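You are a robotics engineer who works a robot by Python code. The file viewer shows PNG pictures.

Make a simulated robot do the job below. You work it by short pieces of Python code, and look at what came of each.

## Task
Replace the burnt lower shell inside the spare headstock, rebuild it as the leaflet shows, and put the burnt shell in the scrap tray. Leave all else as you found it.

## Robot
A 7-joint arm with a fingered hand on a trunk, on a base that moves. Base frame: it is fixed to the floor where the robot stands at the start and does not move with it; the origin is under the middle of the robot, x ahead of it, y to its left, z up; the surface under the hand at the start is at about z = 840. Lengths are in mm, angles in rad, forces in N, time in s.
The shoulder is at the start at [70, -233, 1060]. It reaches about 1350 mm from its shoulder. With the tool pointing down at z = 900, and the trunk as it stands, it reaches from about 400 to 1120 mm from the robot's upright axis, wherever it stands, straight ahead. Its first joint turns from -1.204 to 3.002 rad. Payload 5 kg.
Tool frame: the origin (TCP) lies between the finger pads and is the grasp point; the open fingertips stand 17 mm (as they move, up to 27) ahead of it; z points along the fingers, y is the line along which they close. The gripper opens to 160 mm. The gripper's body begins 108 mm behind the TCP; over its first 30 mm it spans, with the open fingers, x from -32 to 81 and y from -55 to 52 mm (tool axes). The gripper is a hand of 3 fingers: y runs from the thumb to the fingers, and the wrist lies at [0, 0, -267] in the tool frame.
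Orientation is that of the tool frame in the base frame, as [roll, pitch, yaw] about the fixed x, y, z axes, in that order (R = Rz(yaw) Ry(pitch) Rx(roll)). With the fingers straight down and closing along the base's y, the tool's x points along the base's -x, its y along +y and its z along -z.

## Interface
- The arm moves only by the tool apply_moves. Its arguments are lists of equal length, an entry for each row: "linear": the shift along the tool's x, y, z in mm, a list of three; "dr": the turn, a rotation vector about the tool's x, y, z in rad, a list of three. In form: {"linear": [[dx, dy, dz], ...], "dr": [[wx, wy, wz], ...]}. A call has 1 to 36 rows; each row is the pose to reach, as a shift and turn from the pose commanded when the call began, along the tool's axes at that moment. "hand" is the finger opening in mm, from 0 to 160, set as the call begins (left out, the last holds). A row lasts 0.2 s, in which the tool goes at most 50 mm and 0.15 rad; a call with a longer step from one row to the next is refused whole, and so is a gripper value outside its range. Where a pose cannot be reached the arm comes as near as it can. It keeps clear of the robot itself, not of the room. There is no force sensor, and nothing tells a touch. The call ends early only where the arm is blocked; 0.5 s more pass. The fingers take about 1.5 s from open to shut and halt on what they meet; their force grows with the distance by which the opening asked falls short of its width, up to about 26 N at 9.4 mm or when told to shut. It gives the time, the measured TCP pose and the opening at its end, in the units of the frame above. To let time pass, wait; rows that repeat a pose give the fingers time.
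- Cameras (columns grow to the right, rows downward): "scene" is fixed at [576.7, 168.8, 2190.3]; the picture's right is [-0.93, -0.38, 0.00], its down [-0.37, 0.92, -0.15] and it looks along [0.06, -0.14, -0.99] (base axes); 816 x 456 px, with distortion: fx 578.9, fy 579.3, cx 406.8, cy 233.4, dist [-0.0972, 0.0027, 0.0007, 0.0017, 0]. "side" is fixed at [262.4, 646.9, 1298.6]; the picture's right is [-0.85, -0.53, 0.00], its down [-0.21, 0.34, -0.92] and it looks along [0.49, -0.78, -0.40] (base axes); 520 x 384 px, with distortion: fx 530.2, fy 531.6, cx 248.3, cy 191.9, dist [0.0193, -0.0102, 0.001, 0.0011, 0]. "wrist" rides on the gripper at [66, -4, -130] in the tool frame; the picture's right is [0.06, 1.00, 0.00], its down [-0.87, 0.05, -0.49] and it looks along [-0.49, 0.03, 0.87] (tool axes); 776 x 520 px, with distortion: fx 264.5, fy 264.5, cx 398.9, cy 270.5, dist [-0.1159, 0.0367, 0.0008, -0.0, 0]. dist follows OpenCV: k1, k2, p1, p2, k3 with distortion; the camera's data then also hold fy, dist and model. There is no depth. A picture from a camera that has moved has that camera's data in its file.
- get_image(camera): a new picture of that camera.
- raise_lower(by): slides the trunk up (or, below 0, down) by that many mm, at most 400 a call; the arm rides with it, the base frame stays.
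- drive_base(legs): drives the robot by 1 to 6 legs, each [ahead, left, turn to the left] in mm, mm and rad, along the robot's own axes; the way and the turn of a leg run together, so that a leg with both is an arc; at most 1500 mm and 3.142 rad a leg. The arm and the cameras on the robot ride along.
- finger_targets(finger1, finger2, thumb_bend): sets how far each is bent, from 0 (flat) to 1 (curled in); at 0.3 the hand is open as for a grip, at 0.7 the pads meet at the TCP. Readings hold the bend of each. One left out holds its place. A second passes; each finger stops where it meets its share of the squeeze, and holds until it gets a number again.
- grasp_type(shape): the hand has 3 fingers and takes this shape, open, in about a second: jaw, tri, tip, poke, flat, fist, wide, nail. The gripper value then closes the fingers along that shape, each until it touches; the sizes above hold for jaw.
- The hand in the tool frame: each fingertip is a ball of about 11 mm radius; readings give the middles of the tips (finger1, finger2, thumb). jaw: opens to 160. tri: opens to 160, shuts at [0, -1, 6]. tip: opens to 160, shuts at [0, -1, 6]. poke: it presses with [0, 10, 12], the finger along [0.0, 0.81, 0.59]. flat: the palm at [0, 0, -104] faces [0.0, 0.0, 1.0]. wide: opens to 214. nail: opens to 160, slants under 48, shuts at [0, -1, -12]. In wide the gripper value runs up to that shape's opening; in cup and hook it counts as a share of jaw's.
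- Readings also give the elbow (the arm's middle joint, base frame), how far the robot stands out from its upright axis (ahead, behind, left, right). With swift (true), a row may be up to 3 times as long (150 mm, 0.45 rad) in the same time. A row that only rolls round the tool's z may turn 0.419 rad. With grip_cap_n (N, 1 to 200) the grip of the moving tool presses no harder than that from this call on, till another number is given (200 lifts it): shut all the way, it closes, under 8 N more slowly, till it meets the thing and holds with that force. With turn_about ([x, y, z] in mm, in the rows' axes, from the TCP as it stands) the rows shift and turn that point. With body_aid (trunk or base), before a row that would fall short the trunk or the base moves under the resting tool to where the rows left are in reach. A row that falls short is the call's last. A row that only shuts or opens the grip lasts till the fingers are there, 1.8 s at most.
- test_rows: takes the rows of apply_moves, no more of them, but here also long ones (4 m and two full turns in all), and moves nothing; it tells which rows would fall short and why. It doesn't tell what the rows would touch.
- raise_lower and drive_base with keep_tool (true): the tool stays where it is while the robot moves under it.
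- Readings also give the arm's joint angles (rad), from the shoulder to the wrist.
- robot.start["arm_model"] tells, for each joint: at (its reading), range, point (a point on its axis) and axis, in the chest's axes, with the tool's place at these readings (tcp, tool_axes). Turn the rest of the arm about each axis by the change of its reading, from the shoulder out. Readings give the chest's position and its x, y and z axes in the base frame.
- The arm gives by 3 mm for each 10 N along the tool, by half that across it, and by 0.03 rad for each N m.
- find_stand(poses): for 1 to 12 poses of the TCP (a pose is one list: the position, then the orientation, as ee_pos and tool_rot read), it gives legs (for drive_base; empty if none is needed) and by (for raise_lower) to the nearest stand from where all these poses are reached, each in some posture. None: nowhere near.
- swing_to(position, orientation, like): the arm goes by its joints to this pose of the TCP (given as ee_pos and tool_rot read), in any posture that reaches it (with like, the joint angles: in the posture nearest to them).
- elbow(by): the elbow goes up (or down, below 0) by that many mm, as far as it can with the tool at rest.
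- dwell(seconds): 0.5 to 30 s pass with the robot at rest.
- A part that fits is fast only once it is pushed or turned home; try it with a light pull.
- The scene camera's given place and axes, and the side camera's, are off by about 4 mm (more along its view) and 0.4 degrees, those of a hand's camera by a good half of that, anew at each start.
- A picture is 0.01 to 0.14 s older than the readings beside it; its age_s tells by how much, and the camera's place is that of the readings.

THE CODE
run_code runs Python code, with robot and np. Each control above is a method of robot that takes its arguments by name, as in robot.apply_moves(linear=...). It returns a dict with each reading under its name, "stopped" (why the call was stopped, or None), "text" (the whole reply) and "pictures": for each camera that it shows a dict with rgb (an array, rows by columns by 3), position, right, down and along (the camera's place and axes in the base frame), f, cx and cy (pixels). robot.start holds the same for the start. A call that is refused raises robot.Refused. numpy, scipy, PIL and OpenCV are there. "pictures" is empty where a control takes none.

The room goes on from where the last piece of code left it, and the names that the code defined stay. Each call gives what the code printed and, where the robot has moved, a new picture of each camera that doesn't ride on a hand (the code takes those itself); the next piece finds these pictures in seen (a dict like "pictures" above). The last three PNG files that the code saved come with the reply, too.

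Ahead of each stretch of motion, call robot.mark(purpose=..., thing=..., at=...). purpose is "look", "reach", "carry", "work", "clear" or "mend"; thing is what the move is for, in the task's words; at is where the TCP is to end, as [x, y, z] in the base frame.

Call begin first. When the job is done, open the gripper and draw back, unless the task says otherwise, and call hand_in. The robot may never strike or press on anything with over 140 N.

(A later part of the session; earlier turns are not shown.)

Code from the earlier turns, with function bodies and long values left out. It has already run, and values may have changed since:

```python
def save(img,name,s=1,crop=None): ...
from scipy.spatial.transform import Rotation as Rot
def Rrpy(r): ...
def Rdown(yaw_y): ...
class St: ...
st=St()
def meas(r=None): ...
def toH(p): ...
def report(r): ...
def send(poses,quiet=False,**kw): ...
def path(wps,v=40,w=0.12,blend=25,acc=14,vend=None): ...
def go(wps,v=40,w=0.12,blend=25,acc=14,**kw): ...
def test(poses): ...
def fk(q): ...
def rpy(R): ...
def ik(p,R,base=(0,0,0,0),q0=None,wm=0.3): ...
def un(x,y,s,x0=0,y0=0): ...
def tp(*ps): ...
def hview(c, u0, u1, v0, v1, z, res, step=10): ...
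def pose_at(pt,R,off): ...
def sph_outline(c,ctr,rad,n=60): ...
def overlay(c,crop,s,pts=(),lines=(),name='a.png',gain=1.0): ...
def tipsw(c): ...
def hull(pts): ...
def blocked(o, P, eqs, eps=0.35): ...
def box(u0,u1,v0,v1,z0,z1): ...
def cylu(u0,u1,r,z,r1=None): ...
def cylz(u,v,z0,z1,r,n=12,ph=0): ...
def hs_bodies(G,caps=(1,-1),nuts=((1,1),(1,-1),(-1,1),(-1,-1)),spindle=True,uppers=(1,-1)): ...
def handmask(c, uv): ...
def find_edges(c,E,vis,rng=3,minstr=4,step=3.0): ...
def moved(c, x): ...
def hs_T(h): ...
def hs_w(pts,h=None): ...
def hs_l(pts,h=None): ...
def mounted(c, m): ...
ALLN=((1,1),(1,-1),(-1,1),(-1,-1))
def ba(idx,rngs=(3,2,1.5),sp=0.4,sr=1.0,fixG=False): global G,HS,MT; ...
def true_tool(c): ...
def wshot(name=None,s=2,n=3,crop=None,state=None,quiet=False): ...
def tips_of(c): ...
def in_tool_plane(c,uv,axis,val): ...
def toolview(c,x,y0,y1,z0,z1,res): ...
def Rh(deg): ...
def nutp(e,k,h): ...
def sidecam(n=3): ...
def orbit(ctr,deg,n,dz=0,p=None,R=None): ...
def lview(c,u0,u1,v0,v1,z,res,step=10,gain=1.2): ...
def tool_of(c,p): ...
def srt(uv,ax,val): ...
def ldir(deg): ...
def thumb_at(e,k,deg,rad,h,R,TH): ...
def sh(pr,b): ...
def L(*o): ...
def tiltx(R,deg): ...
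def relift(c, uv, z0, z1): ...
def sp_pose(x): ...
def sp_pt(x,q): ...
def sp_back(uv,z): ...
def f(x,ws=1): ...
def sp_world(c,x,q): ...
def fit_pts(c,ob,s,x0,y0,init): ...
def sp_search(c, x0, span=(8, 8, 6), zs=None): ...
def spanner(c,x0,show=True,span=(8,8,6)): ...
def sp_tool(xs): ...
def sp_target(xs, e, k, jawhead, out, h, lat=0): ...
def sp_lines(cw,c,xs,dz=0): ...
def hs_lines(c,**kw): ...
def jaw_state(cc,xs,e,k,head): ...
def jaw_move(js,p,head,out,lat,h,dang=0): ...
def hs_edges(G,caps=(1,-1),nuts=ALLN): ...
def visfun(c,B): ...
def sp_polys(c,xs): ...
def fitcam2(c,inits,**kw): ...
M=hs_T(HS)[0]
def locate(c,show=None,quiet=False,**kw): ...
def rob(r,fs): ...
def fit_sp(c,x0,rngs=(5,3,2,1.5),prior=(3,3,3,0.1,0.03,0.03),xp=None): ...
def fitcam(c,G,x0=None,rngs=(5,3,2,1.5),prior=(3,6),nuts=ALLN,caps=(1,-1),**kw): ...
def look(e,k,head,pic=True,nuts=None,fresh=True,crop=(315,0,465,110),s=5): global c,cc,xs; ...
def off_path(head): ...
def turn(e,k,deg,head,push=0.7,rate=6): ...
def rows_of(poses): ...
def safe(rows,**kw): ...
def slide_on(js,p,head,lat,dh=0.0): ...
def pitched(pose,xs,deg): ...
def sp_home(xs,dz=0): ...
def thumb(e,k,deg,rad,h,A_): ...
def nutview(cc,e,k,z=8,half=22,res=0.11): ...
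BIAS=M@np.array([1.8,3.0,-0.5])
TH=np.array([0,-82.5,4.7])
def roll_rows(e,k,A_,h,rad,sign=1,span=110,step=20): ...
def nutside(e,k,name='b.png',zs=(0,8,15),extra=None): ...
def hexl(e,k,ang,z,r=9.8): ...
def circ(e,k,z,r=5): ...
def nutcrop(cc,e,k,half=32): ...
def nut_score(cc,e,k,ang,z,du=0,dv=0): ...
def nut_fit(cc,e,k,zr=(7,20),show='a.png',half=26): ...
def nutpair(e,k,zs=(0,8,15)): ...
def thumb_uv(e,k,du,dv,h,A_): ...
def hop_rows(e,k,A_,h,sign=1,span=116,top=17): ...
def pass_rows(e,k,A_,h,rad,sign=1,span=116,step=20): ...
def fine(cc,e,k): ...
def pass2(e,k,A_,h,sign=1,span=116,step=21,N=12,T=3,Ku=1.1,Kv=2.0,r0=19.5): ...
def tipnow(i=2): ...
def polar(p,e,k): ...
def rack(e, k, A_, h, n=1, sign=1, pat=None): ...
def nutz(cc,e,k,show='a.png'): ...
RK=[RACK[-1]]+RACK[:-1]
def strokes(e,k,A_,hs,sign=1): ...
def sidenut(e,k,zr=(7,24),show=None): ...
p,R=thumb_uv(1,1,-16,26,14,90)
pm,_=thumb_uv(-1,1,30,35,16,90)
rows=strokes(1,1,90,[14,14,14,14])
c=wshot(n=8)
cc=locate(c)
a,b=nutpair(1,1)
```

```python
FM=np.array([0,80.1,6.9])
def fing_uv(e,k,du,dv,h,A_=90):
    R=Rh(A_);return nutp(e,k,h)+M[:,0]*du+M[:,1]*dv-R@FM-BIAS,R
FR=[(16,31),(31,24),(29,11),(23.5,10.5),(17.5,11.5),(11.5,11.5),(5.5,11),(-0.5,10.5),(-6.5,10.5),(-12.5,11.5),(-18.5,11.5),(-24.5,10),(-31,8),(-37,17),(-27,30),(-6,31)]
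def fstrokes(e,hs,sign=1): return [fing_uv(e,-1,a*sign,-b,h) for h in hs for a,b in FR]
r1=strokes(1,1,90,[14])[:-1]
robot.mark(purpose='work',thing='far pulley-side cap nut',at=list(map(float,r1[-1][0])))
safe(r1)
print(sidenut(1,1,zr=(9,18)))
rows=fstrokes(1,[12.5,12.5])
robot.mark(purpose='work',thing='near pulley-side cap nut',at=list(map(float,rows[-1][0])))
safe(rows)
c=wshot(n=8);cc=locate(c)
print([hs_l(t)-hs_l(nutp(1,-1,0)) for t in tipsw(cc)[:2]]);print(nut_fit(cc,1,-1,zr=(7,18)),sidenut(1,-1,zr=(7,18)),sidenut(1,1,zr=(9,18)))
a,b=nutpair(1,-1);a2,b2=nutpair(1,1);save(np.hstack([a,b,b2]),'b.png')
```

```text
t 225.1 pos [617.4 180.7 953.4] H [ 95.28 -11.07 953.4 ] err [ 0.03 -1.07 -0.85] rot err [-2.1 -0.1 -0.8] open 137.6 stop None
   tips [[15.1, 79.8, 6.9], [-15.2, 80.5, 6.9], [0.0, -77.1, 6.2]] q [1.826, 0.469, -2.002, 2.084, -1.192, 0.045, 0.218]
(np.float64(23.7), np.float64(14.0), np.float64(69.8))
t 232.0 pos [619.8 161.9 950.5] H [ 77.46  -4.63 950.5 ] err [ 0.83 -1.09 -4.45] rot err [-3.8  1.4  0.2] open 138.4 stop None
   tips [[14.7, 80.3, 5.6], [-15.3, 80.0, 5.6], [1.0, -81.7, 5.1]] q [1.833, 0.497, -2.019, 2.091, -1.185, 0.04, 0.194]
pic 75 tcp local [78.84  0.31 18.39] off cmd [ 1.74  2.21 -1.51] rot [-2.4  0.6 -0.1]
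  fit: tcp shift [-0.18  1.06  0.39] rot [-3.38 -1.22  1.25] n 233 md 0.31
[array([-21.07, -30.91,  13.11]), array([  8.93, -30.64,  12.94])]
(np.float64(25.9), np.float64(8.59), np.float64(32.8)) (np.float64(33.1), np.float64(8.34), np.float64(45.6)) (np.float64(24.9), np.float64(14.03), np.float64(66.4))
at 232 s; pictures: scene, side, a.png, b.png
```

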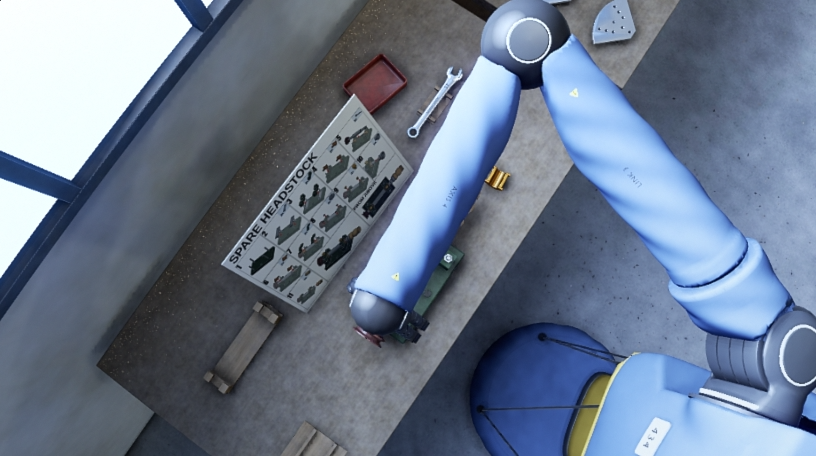

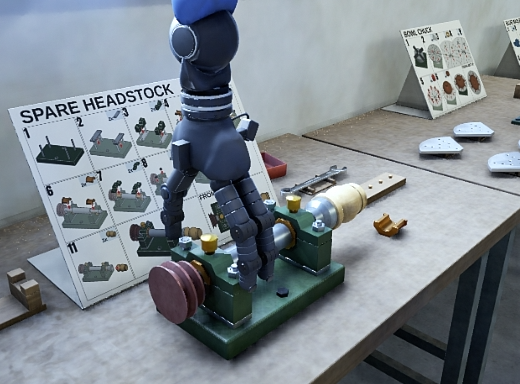

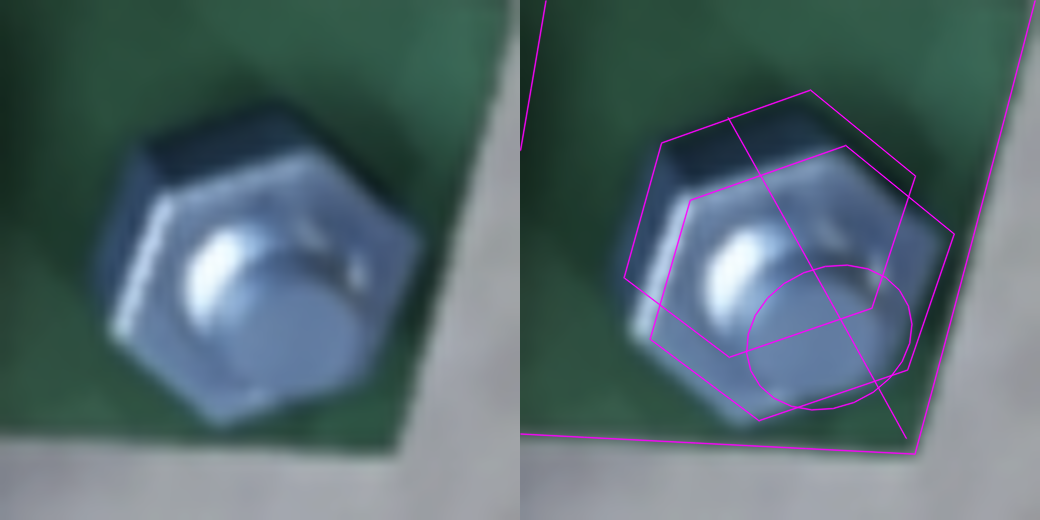

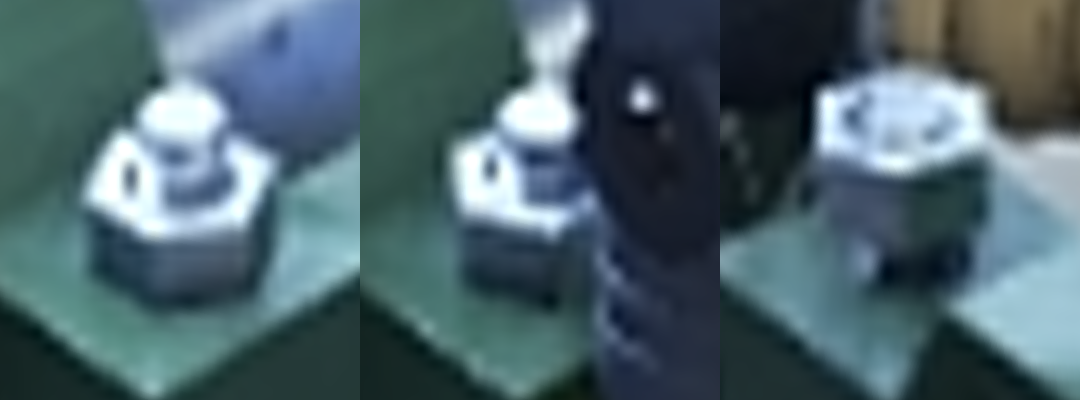

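```python
s_=sidecam(12);tw=tipsw(cc)
overlay(s_,(200,200,300,310),9,lines=[sph_outline(s_,t,11) for t in tw[:2]],name='b.png',gain=1.8)
overlay(cc,(420,180,660,380),5,lines=[sph_outline(cc,t,11) for t in tw[:2]],name='a.png',gain=1.6)
print(test([thumb_uv(1,-1,10,-30,14,270)]), test([thumb_uv(-1,-1,10,-30,14,270)]))
```

```text
every row is in reach
fingertips at the last pose, as now bent (base frame): [[707.0, 176.0, 947.0], [701.0, 146.0, 947.0], [546.0, 195.0, 947.0]] would fall short: row 1 (row 1: joint 3, 7 at its end (1 is at the shoulder); short by 4.0 mm and 0.07 rad; the last pose is in reach with the trunk moved by 100.0 mm; with body_aid the robot looks for a place from which the rows are in reach)
fingertips at the last pose, as now bent (base frame): [[671.0, 10.0, 947.0], [665.0, -20.0, 947.0], [510.0, 29.0, 948.0]]
at 232 s; pictures: scene, side, b.png, a.png
```

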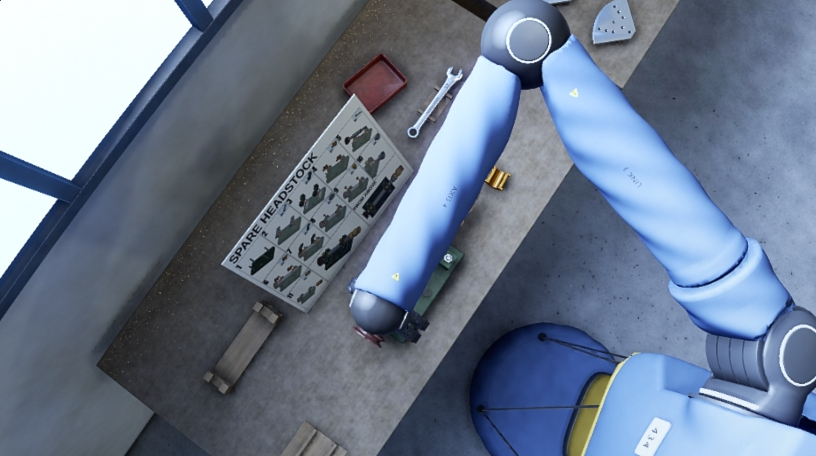

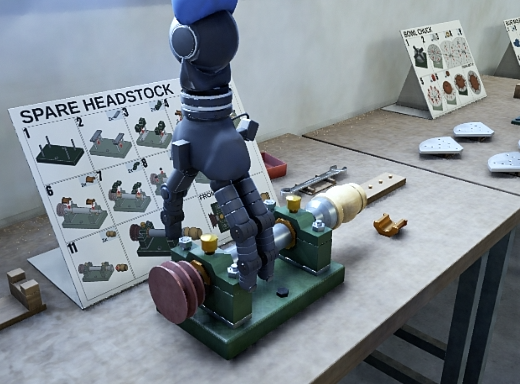

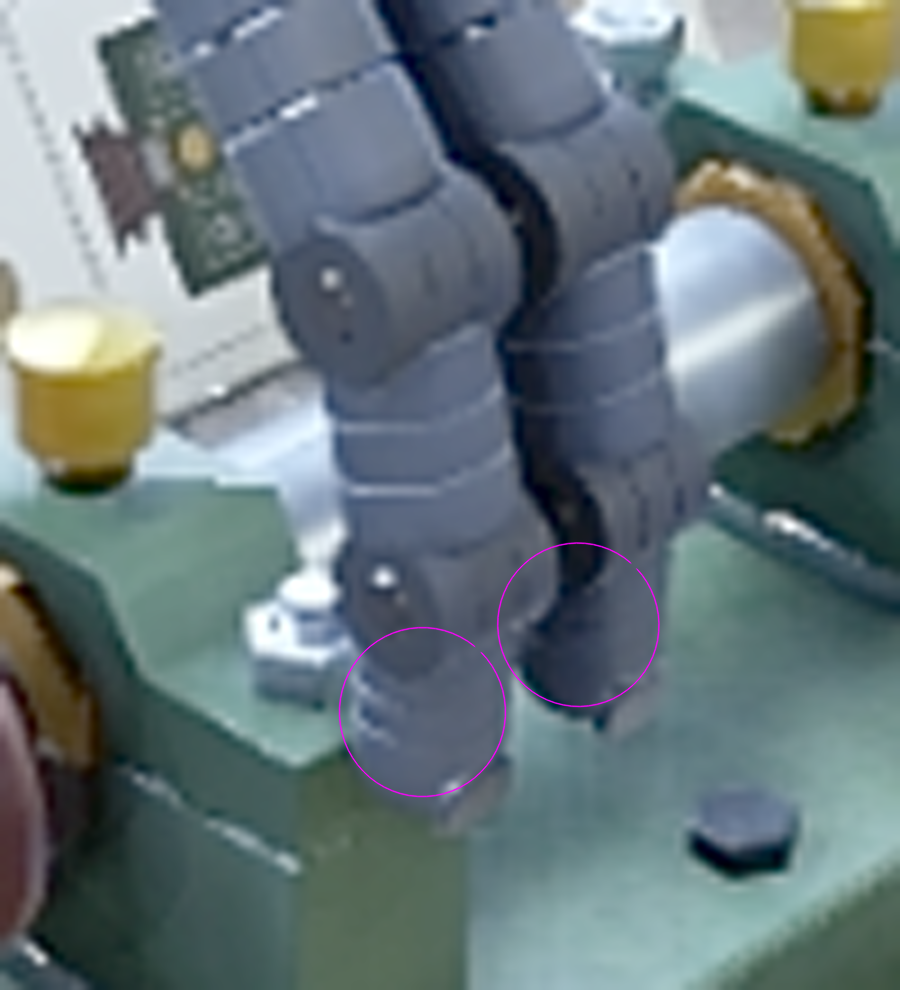

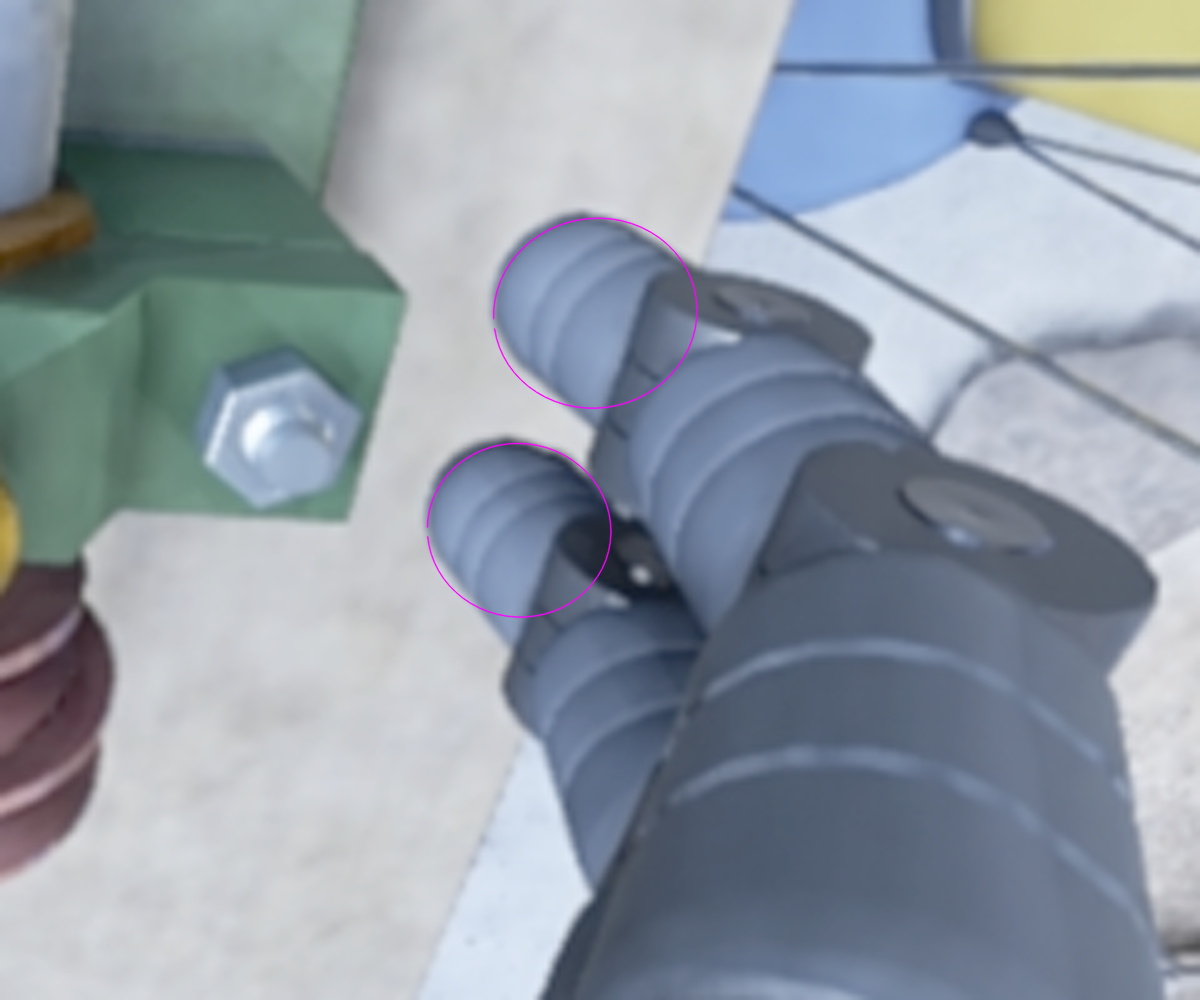

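```python
def tpose(e,k,a,b,h,A_):
    R=Rh(A_);o=A_+180
    return nutp(e,k,h)+ldir(o)*b+ldir(o+90)*a-R@TH-BIAS,R
def strokes(e,k,A_,hs,sign=1): return [tpose(e,k,a*sign,b,h,A_) for h in hs for a,b in RK]
p,R=tpose(1,-1,-16,26,13.5,255)
rows=path([(st.p+[0,0,50],Rh(95)),((st.p+p)/2+[0,0,56],Rh(172)),(p+[0,0,50],Rh(250)),(p,R)],v=35,w=0.33,blend=14)
print(len(rows),[ (round(hs_l(q)[2]),round(np.degrees(Rot.from_matrix(r_@Rh(90).T).as_rotvec()[2]))) for q,r_ in rows])
robot.mark(purpose='reach',thing='near pulley-side cap nut',at=list(map(float,p)))
safe(rows)
c=wshot('a.png',s=1,n=4);cc=locate(c)
print(polar(tipsw(cc)[2],1,-1),polar(p+R@TH+BIAS,1,-1), 'bias now',cc['tcp']+cc['R']@TH-(p+R@TH),BIAS,[hs_l(t) for t in tipsw(cc)[:2]])
```

```text
13 [(32, 1), (59, 4), (71, 18), (72, 36), (73, 55), (75, 74), (74, 93), (73, 111), (71, 130), (70, 149), (55, 161), (30, 164), (19, 165)]
Traceback (most recent call last):
  File "code108", line 9, in <module>
    safe(rows)
    ~~~~^^^^^^
  File "code74", line 14, in safe
    return send(rows,**kw)
  File "code5", line 28, in send
    r=robot.apply_moves(linear=lin,dr=dr,**kw)
Refused: row 3 steps farther than a row can; nothing moved
at 232 s; pictures: scene, side
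```

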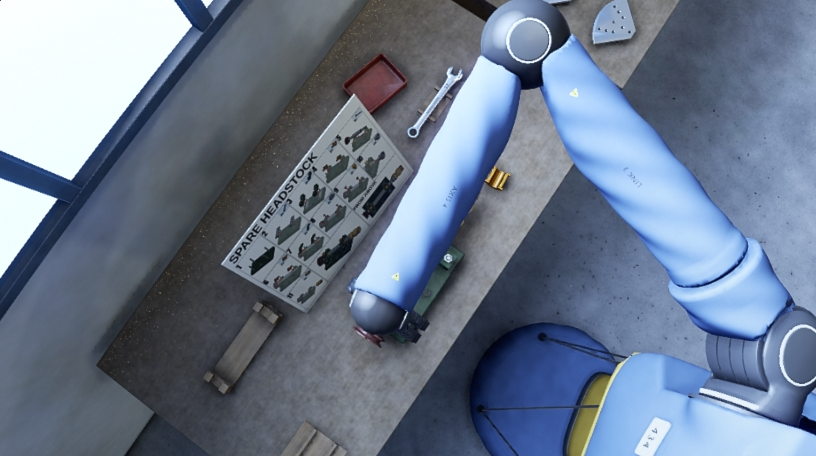

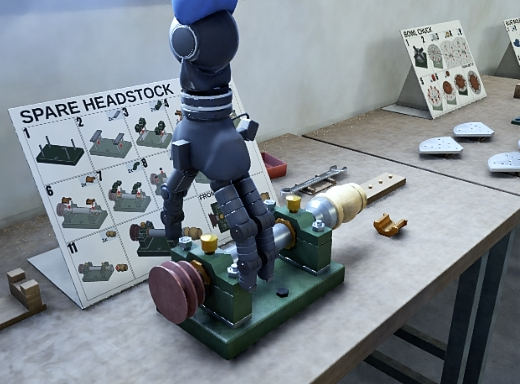

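```python
rows=path([(st.p+[0,0,45],Rh(100)),((st.p+p)/2+[0,0,52],Rh(172)),(p+[0,0,45],Rh(246)),(p,R)],v=35,w=0.145,blend=14)
print(len(rows),[ (round(hs_l(q)[2]),round(np.degrees(Rot.from_matrix(r_@Rh(90).T).as_rotvec()[2]))) for q,r_ in rows])
safe(rows)
c=wshot('a.png',s=1,n=4);cc=locate(c)
print(polar(tipsw(cc)[2],1,-1),polar(p+R@TH+BIAS,1,-1), 'bias now',cc['tcp']+cc['R']@TH-(p+R@TH),BIAS,[hs_l(t) for t in tipsw(cc)[:2]])
```

```text
23 [(32, 3), (56, 8), (65, 16), (66, 24), (67, 32), (68, 40), (68, 48), (69, 56), (70, 64), (70, 71), (71, 79), (71, 87), (70, 95), (69, 103), (68, 111), (67, 119), (67, 127), (66, 135), (65, 143), (64, 151), (52, 158), (29, 163), (19, 165)]
t 237.1 pos [630.5 167.7 951.8] H [ 85.46   4.55 951.8 ] err [ 0.67  0.11 -1.95] rot err [ 1.9 -2.8  2.4] open 138.4 stop None
   tips [[14.7, 80.3, 5.6], [-15.3, 80.0, 5.6], [1.0, -81.7, 5.1]] q [1.963, 0.419, -2.204, 2.079, -1.002, 0.093, -2.665]
pic 76 tcp local [85.29  8.13 17.53] off cmd [ 1.36  0.42 -1.17] rot [ 1.5 -1.2  4.8]
  fit: tcp shift [-0.35  1.58  0.83] rot [-1.37  2.68 -1.75] n 287 md 0.3
[43.8 30.4 13.4] [43.4 30.5 13.5] bias now [ 2.05  0.34 -0.23] [ 3.32  1.11 -0.5 ] [array([78.61, 91.09, 12.64]), array([49.68, 83.13, 12.66])]
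at 237 s; pictures: scene, side, a.png
```

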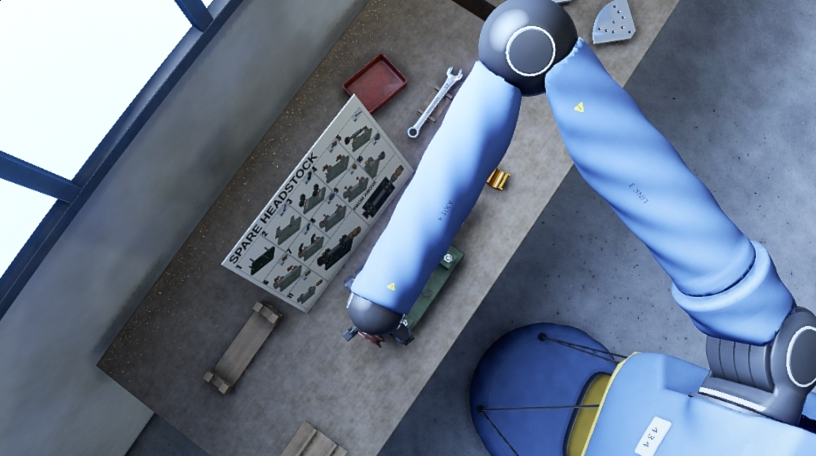

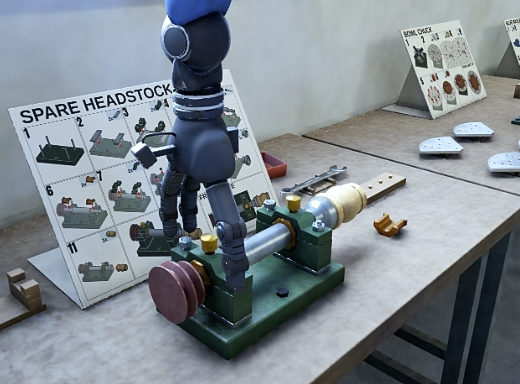

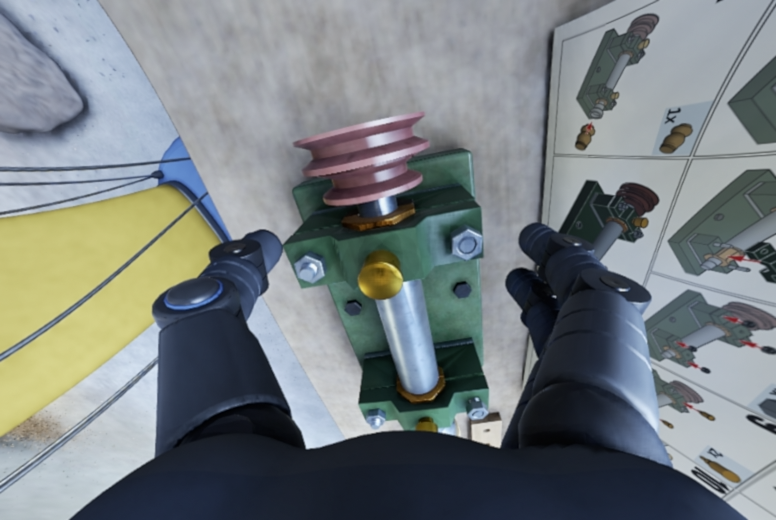

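```python
rows=strokes(1,-1,255,[13,13,13,13.3,13.6,14,14,14,14])[1:]
robot.mark(purpose='work',thing='near pulley-side cap nut',at=list(map(float,rows[-1][0])))
safe(rows)
c=wshot(n=8);cc=locate(c)
print(polar(tipsw(cc)[2],1,-1));print(nut_fit(cc,1,-1,zr=(7,18)),sidenut(1,-1,zr=(7,18)))
a,b=nutpair(1,-1);save(np.hstack([a,b]),'b.png')
```

```text
t 256.3 pos [619.2 159.2 954. ] H [ 74.69  -4.62 954.  ] err [-0.67 -0.04 -0.25] rot err [ 2.4 -4.1  2.4] open 138.3 stop None
   tips [[14.7, 80.3, 5.6], [-15.3, 80.0, 5.6], [-0.3, -80.9, 5.1]] q [1.972, 0.435, -2.211, 2.108, -1.0, 0.084, -2.656]
pic 77 tcp local [73.46  0.17 19.04] off cmd [-0.18  0.39 -0.16] rot [ 0.7 -2.9  2.6]
  fit: tcp shift [1.62 1.48 0.53] rot [-1.92  1.53 -2.48] n 298 md 0.24
[69.3 30.5 14.3]
(np.float64(2.4), np.float64(9.32), np.float64(42.8)) (np.float64(4.6), np.float64(11.66), np.float64(42.8))
at 256 s; pictures: scene, side, a.png, b.png
```

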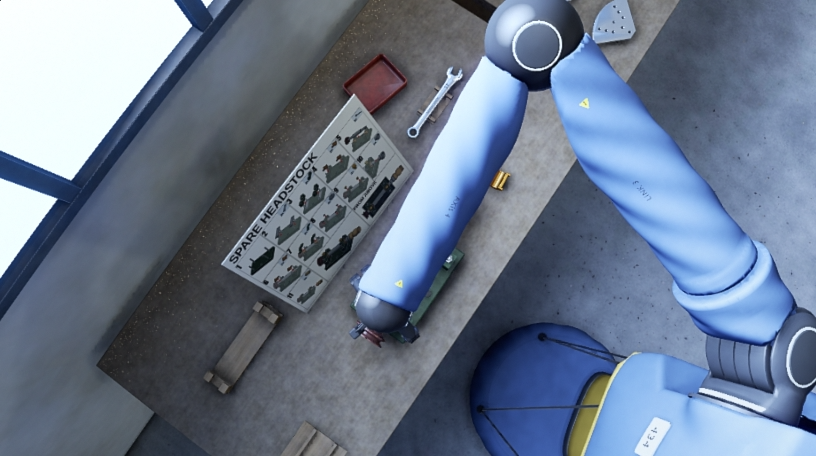

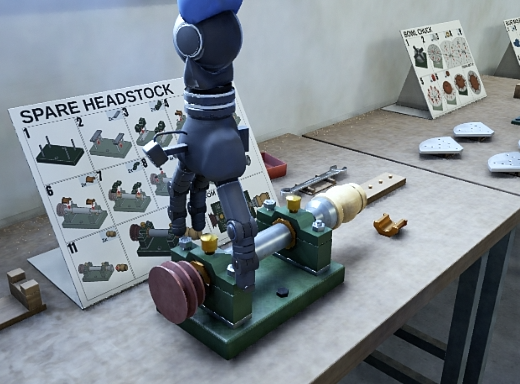

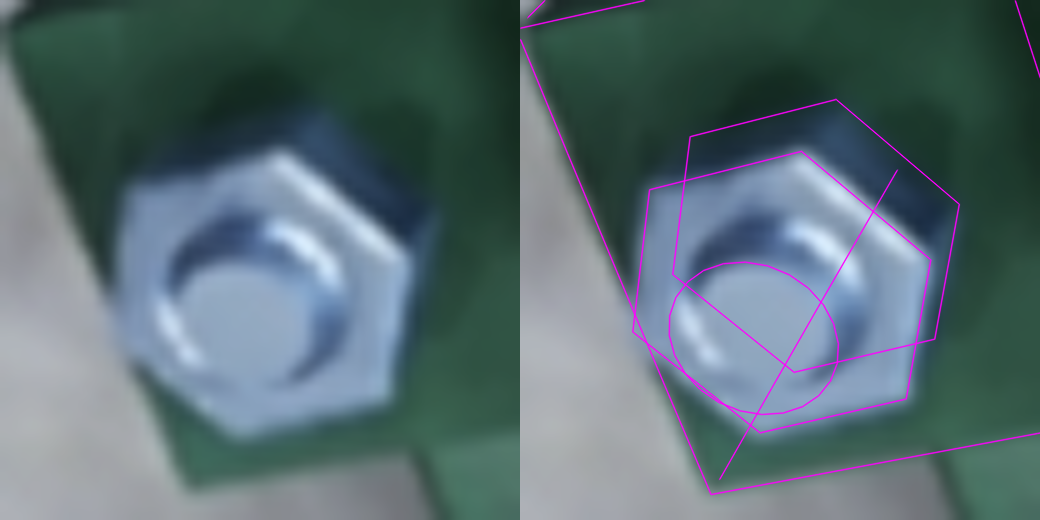

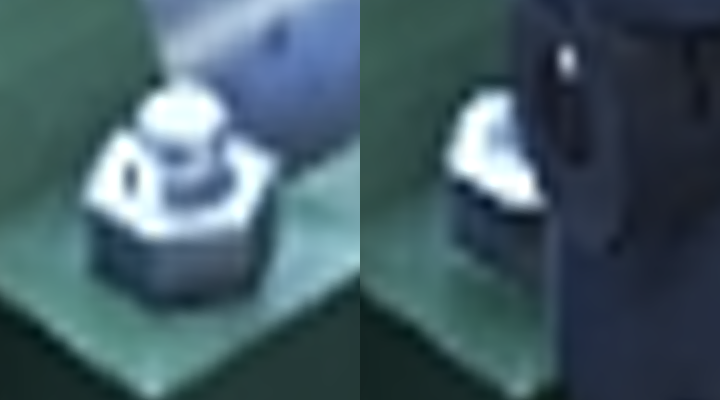

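```python
def strokes(e,k,A_,hs,sign=1,firm=0): return [tpose(e,k,a*sign,b-(firm if b<13 else 0),h,A_) for h in hs for a,b in RK]
rows=strokes(1,-1,255,[13.3]*5,firm=1.2)[:-2]+[tpose(1,-1,26,25,13.5,255)]
robot.mark(purpose='work',thing='near pulley-side cap nut',at=list(map(float,rows[-1][0])))
safe(rows)
c=wshot(n=8);cc=locate(c)
print(polar(tipsw(cc)[2],1,-1));print(nut_fit(cc,1,-1,zr=(9,18)),sidenut(1,-1,zr=(9,18)))
a,b=nutpair(1,-1);save(np.hstack([a,b]),'b.png')
```

```text
t 267.1 pos [611.  127.6 953. ] H [ 42.07  -5.72 953.  ] err [-0.39 -2.25 -0.75] rot err [ 2.8 -5.5  1.4] open 138.3 stop None
   tips [[14.7, 80.3, 5.6], [-15.3, 80.0, 5.6], [-0.9, -79.4, 6.2]] q [1.99, 0.487, -2.241, 2.143, -0.993, 0.066, -2.686]
pic 78 tcp local [42.06 -1.31 17.51] off cmd [-1.04  0.88 -1.19] rot [ 0.9 -3.5  1.5]
  fit: tcp shift [0.63 0.97 1.16] rot [-1.    1.84 -0.43] n 357 md 0.35
[127.7  37.   12.3]
(np.float64(7.6), np.float64(10.54), np.float64(42.8)) (np.float64(5.8), np.float64(13.48), np.float64(64.4))
at 267 s; pictures: scene, side, a.png, b.png
```

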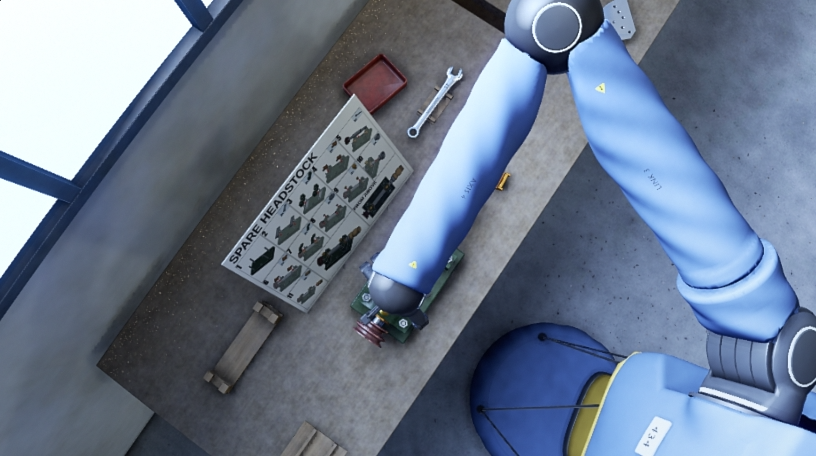

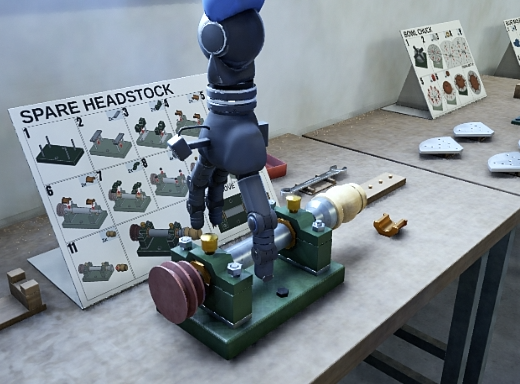

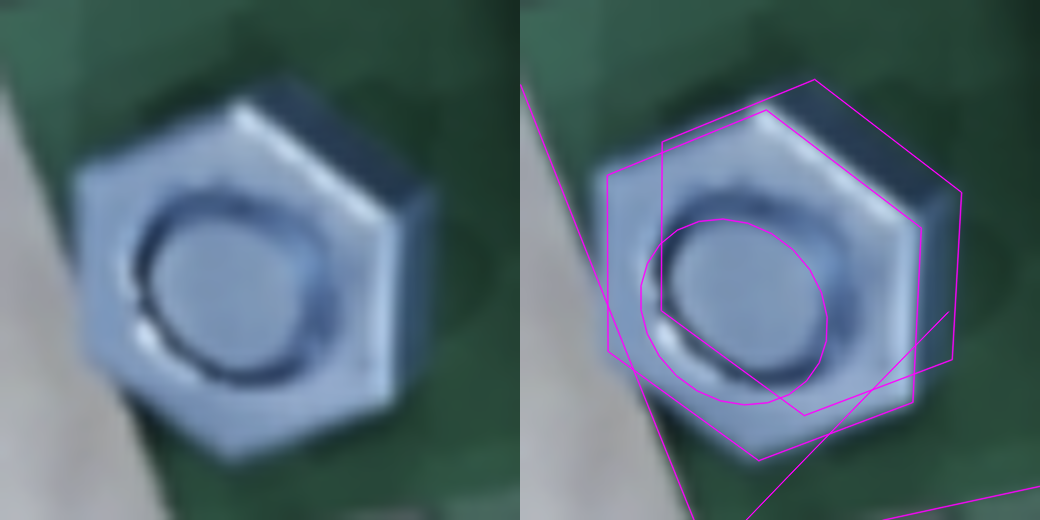

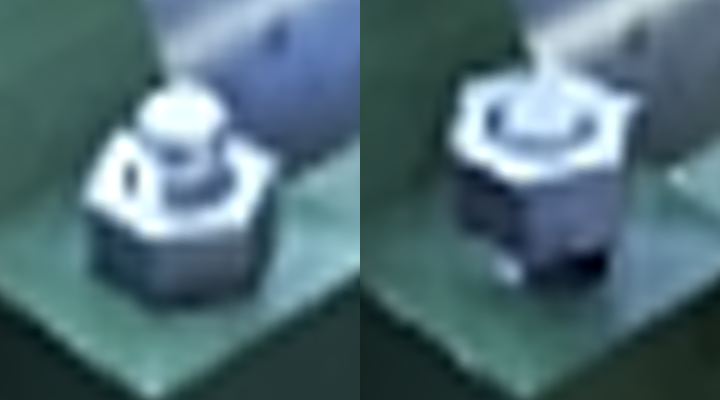

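```python
rows=[tpose(1,-1,a,b,13.3,255) for a,b in[(13,30),(-4,31)]]+strokes(1,-1,255,[13.3]*2,firm=1.2)[:-2]+[tpose(1,-1,26,25,13.5,255)]
robot.mark(purpose='work',thing='near pulley-side cap nut',at=list(map(float,rows[-1][0])))
safe(rows)
c=wshot(n=8);cc=locate(c)
print(polar(tipsw(cc)[2],1,-1));print(nut_fit(cc,1,-1,zr=(9,18)),sidenut(1,-1,zr=(9,18)))
a,b2=nutpair(1,-1);save(np.hstack([b,b2]),'b.png')
```

```text
t 271.8 pos [612.7 130.  951.9] H [ 44.78  -4.59 951.9 ] err [ 1.31  0.15 -1.85] rot err [ 2.8 -5.5  1.4] open 138.4 stop None
   tips [[14.7, 80.3, 5.6], [-15.3, 80.0, 5.6], [-0.9, -79.4, 6.2]] q [1.984, 0.487, -2.234, 2.14, -0.998, 0.066, -2.686]
pic 79 tcp local [44.07 -0.36 16.88] off cmd [ 0.97  1.83 -1.82] rot [-0.  -2.9  2.1]
  fit: tcp shift [0.45 1.08 1.45] rot [-0.67  0.68 -1.25] n 361 md 0.33
[126.3  35.   11.9]
(np.float64(31.9), np.float64(9.96), np.float64(39.7)) (np.float64(33.0), np.float64(14.15), np.float64(61.7))
at 272 s; pictures: scene, side, a.png, b.png
```

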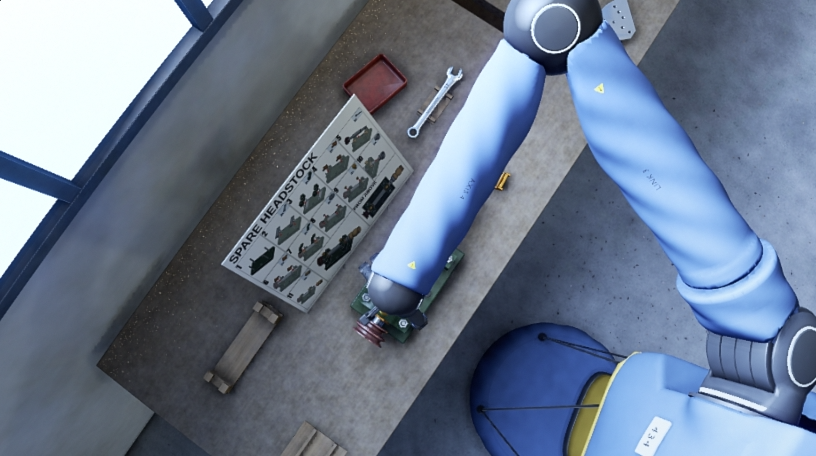

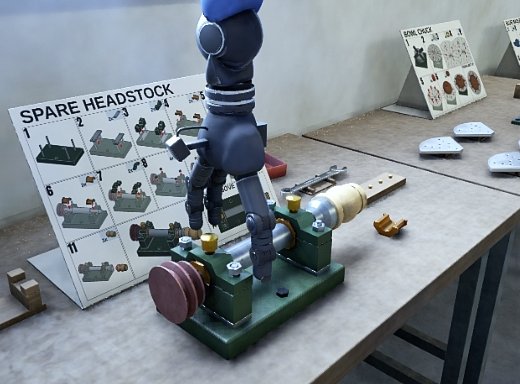

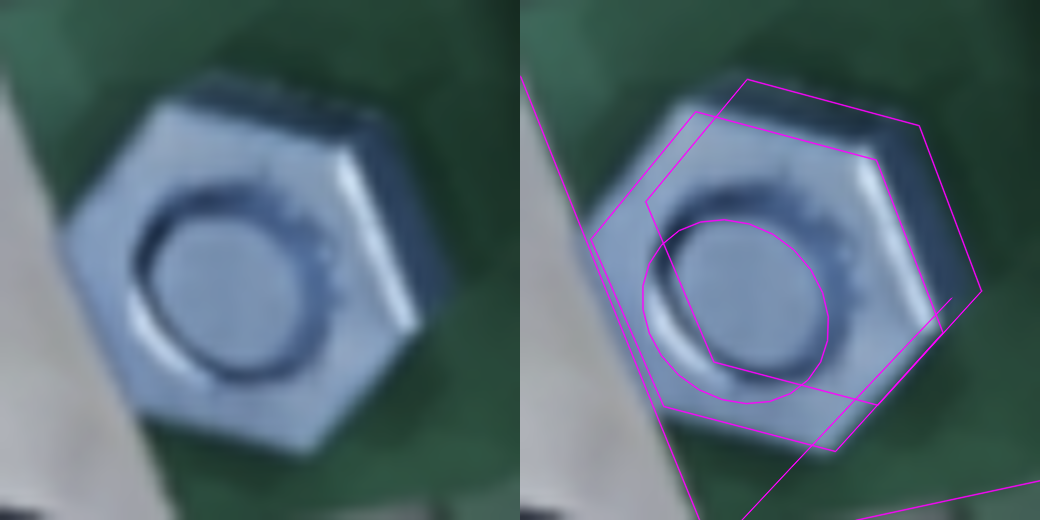

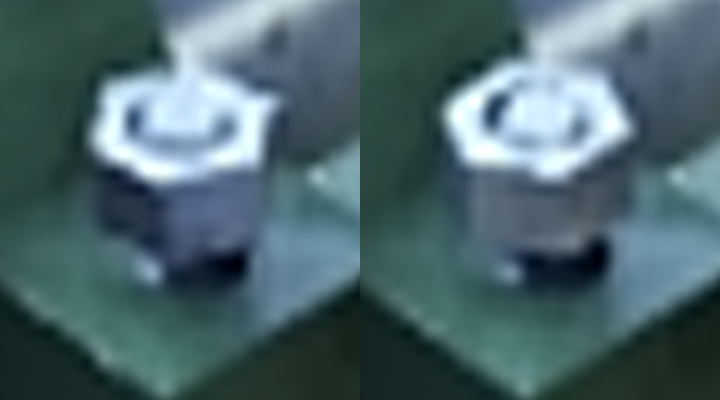

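```python
p,R=tpose(-1,-1,-16,24,13,255)
rows=path([(p+M[:,0]*40+M[:,1]*3+[0,0,1],R),(p,R)],v=40,blend=10)
print(test(strokes(-1,-1,255,[13],firm=1.2)))
robot.mark(purpose='reach',thing='near chuck-side cap nut',at=list(map(float,p)))
safe(rows)
c=wshot(n=3);cc=locate(c);print(polar(tipsw(cc)[2],-1,-1),polar(p+R@TH+BIAS,-1,-1))
err=tipsw(cc)[2]-(p+R@TH+BIAS)
if np.linalg.norm(err)<3.5:
    rows=strokes(-1,-1,255,[12.6,12.6,12.6,13,13,13,13.3,13.3,13.3,13.3],firm=1.2)[1:-2]+[tpose(-1,-1,26,25,13.5,255)]
    robot.mark(purpose='work',thing='near chuck-side cap nut',at=list(map(float,rows[-1][0])))
    safe(rows)
    c=wshot(n=8);cc=locate(c)
    print(polar(tipsw(cc)[2],-1,-1));print(nut_fit(cc,-1,-1,zr=(9,18)),sidenut(-1,-1,zr=(9,18)))
    a,b=nutpair(-1,-1);save(np.hstack([a,b]),'b.png')
```

```text
every row is in reach
fingertips at the last pose, as now bent (base frame): [[662.0, -30.0, 946.0], [648.0, -57.0, 946.0], [514.0, 29.0, 946.0]]
t 273.6 pos [595.8   1.7 951.5] H [-84.12   6.94 951.5 ] err [ 0.65  0.87 -1.75] rot err [ 1.9 -2.8  1.4] open 138.3 stop None
   tips [[14.7, 80.3, 5.6], [-15.3, 80.0, 5.6], [-0.3, -81.9, 5.8]] q [1.97, 0.77, -2.22, 2.199, -1.115, 0.017, -2.896]
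pic 80 tcp local [-85.93  10.82  17.58] off cmd [ 0.45  1.18 -0.62] rot [ 0.8 -0.8  1.7]
  fit: tcp shift [ 1.26  0.36 -0.97] rot [2.38 2.95 6.86] n 230 md 0.36
[44.6 28.7 11.1] [41.3 28.8 13. ]
t 294.7 pos [575.7 -37.1 953.4] H [-126.37   -4.21  953.4 ] err [ 0.77 -1.11 -0.35] rot err [ 1.9 -5.   3.4] open 137.6 stop None
   tips [[14.7, 80.3, 5.6], [-15.3, 80.0, 5.6], [0.9, -78.5, 7.0]] q [1.988, 0.857, -2.243, 2.238, -1.134, -0.003, -2.946]
pic 81 tcp local [-126.55    0.04   18.57] off cmd [ 0.14  2.23 -0.13] rot [ 0.1 -3.2  3.9]
  fit: tcp shift [0.62 0.16 1.28] rot [ 0.63 -2.32  7.4 ] n 269 md 0.35
[126.9  34.5  12.5]
(np.float64(13.3), np.float64(13.63), np.float64(43.0)) (np.float64(9.1), np.float64(13.28), np.float64(59.4))
at 295 s; pictures: scene, side, a.png, b.png
```

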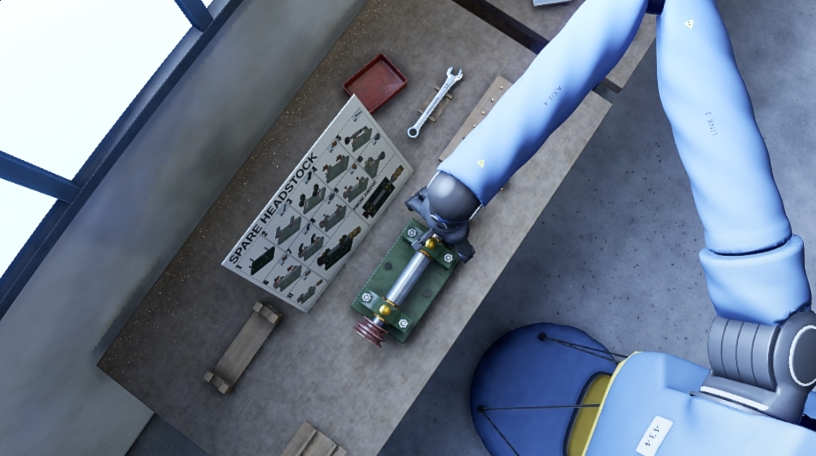

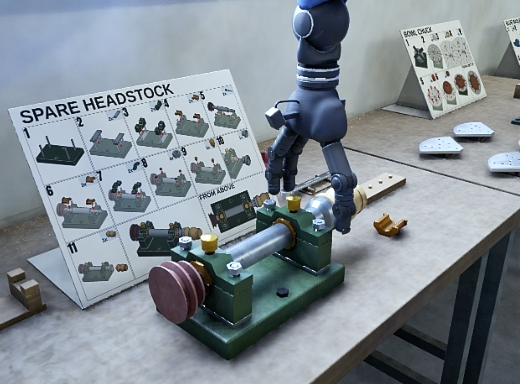

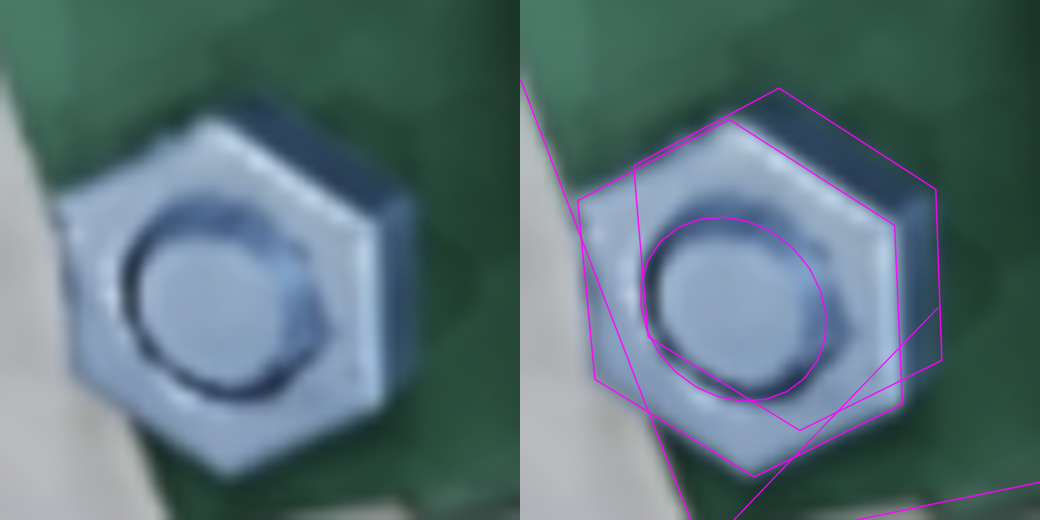

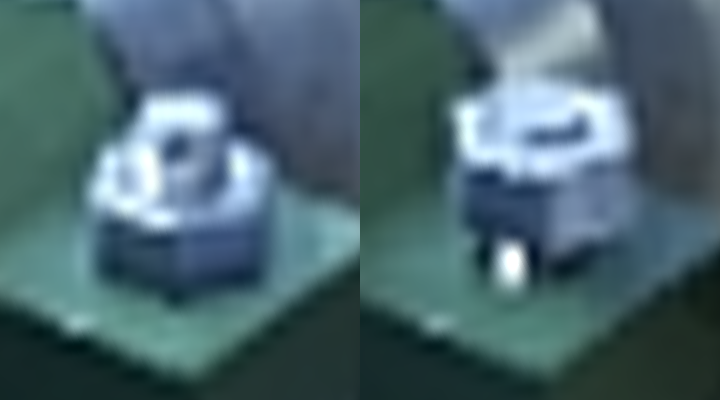

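```python
rows=[tpose(-1,-1,a,b,13.3,255) for a,b in[(13,30),(-4,31)]]+strokes(-1,-1,255,[13.3]*3,firm=1.2)[:-2]+[tpose(-1,-1,26,25,13.5,255)]
robot.mark(purpose='work',thing='near chuck-side cap nut',at=list(map(float,rows[-1][0])))
safe(rows)
c=wshot('a.png',s=2,n=8);cc=locate(c)
print(nut_fit(cc,-1,-1,zr=(9,18),show=None),[sidenut(e,k,zr=(10,18)) for e,k in ALLN],ALLN)
save(np.hstack([nutpair(e,k)[1] for e,k in ALLN]),'b.png')
```

```text
t 301.5 pos [575.  -35.8 953.4] H [-125.25   -5.17  953.4 ] err [ 0.07  0.19 -0.35] rot err [ 2.8 -3.2  3.4] open 138.1 stop None
   tips [[14.7, 80.3, 5.6], [-15.3, 80.0, 5.6], [-0.3, -80.1, 5.9]] q [1.995, 0.852, -2.255, 2.239, -1.126, -0.003, -2.944]
pic 82 tcp local [-127.66   -0.55   17.92] off cmd [-0.96  1.64 -0.78] rot [ 0.9 -3.1  2.5]
  fit: tcp shift [ 1.69 -0.48  0.85] rot [-1.28 -2.31  4.04] n 270 md 0.35
(np.float64(39.6), np.float64(12.62), np.float64(42.1)) [(np.float64(23.7), np.float64(14.0), np.float64(69.6)), (np.float64(31.7), np.float64(14.19), np.float64(61.4)), (np.float64(45.6), np.float64(13.9), np.float64(46.8)), (np.float64(37.3), np.float64(13.97), np.float64(57.4))] ((1, 1), (1, -1), (-1, 1), (-1, -1))
at 302 s; pictures: scene, side, a.png, b.png
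```

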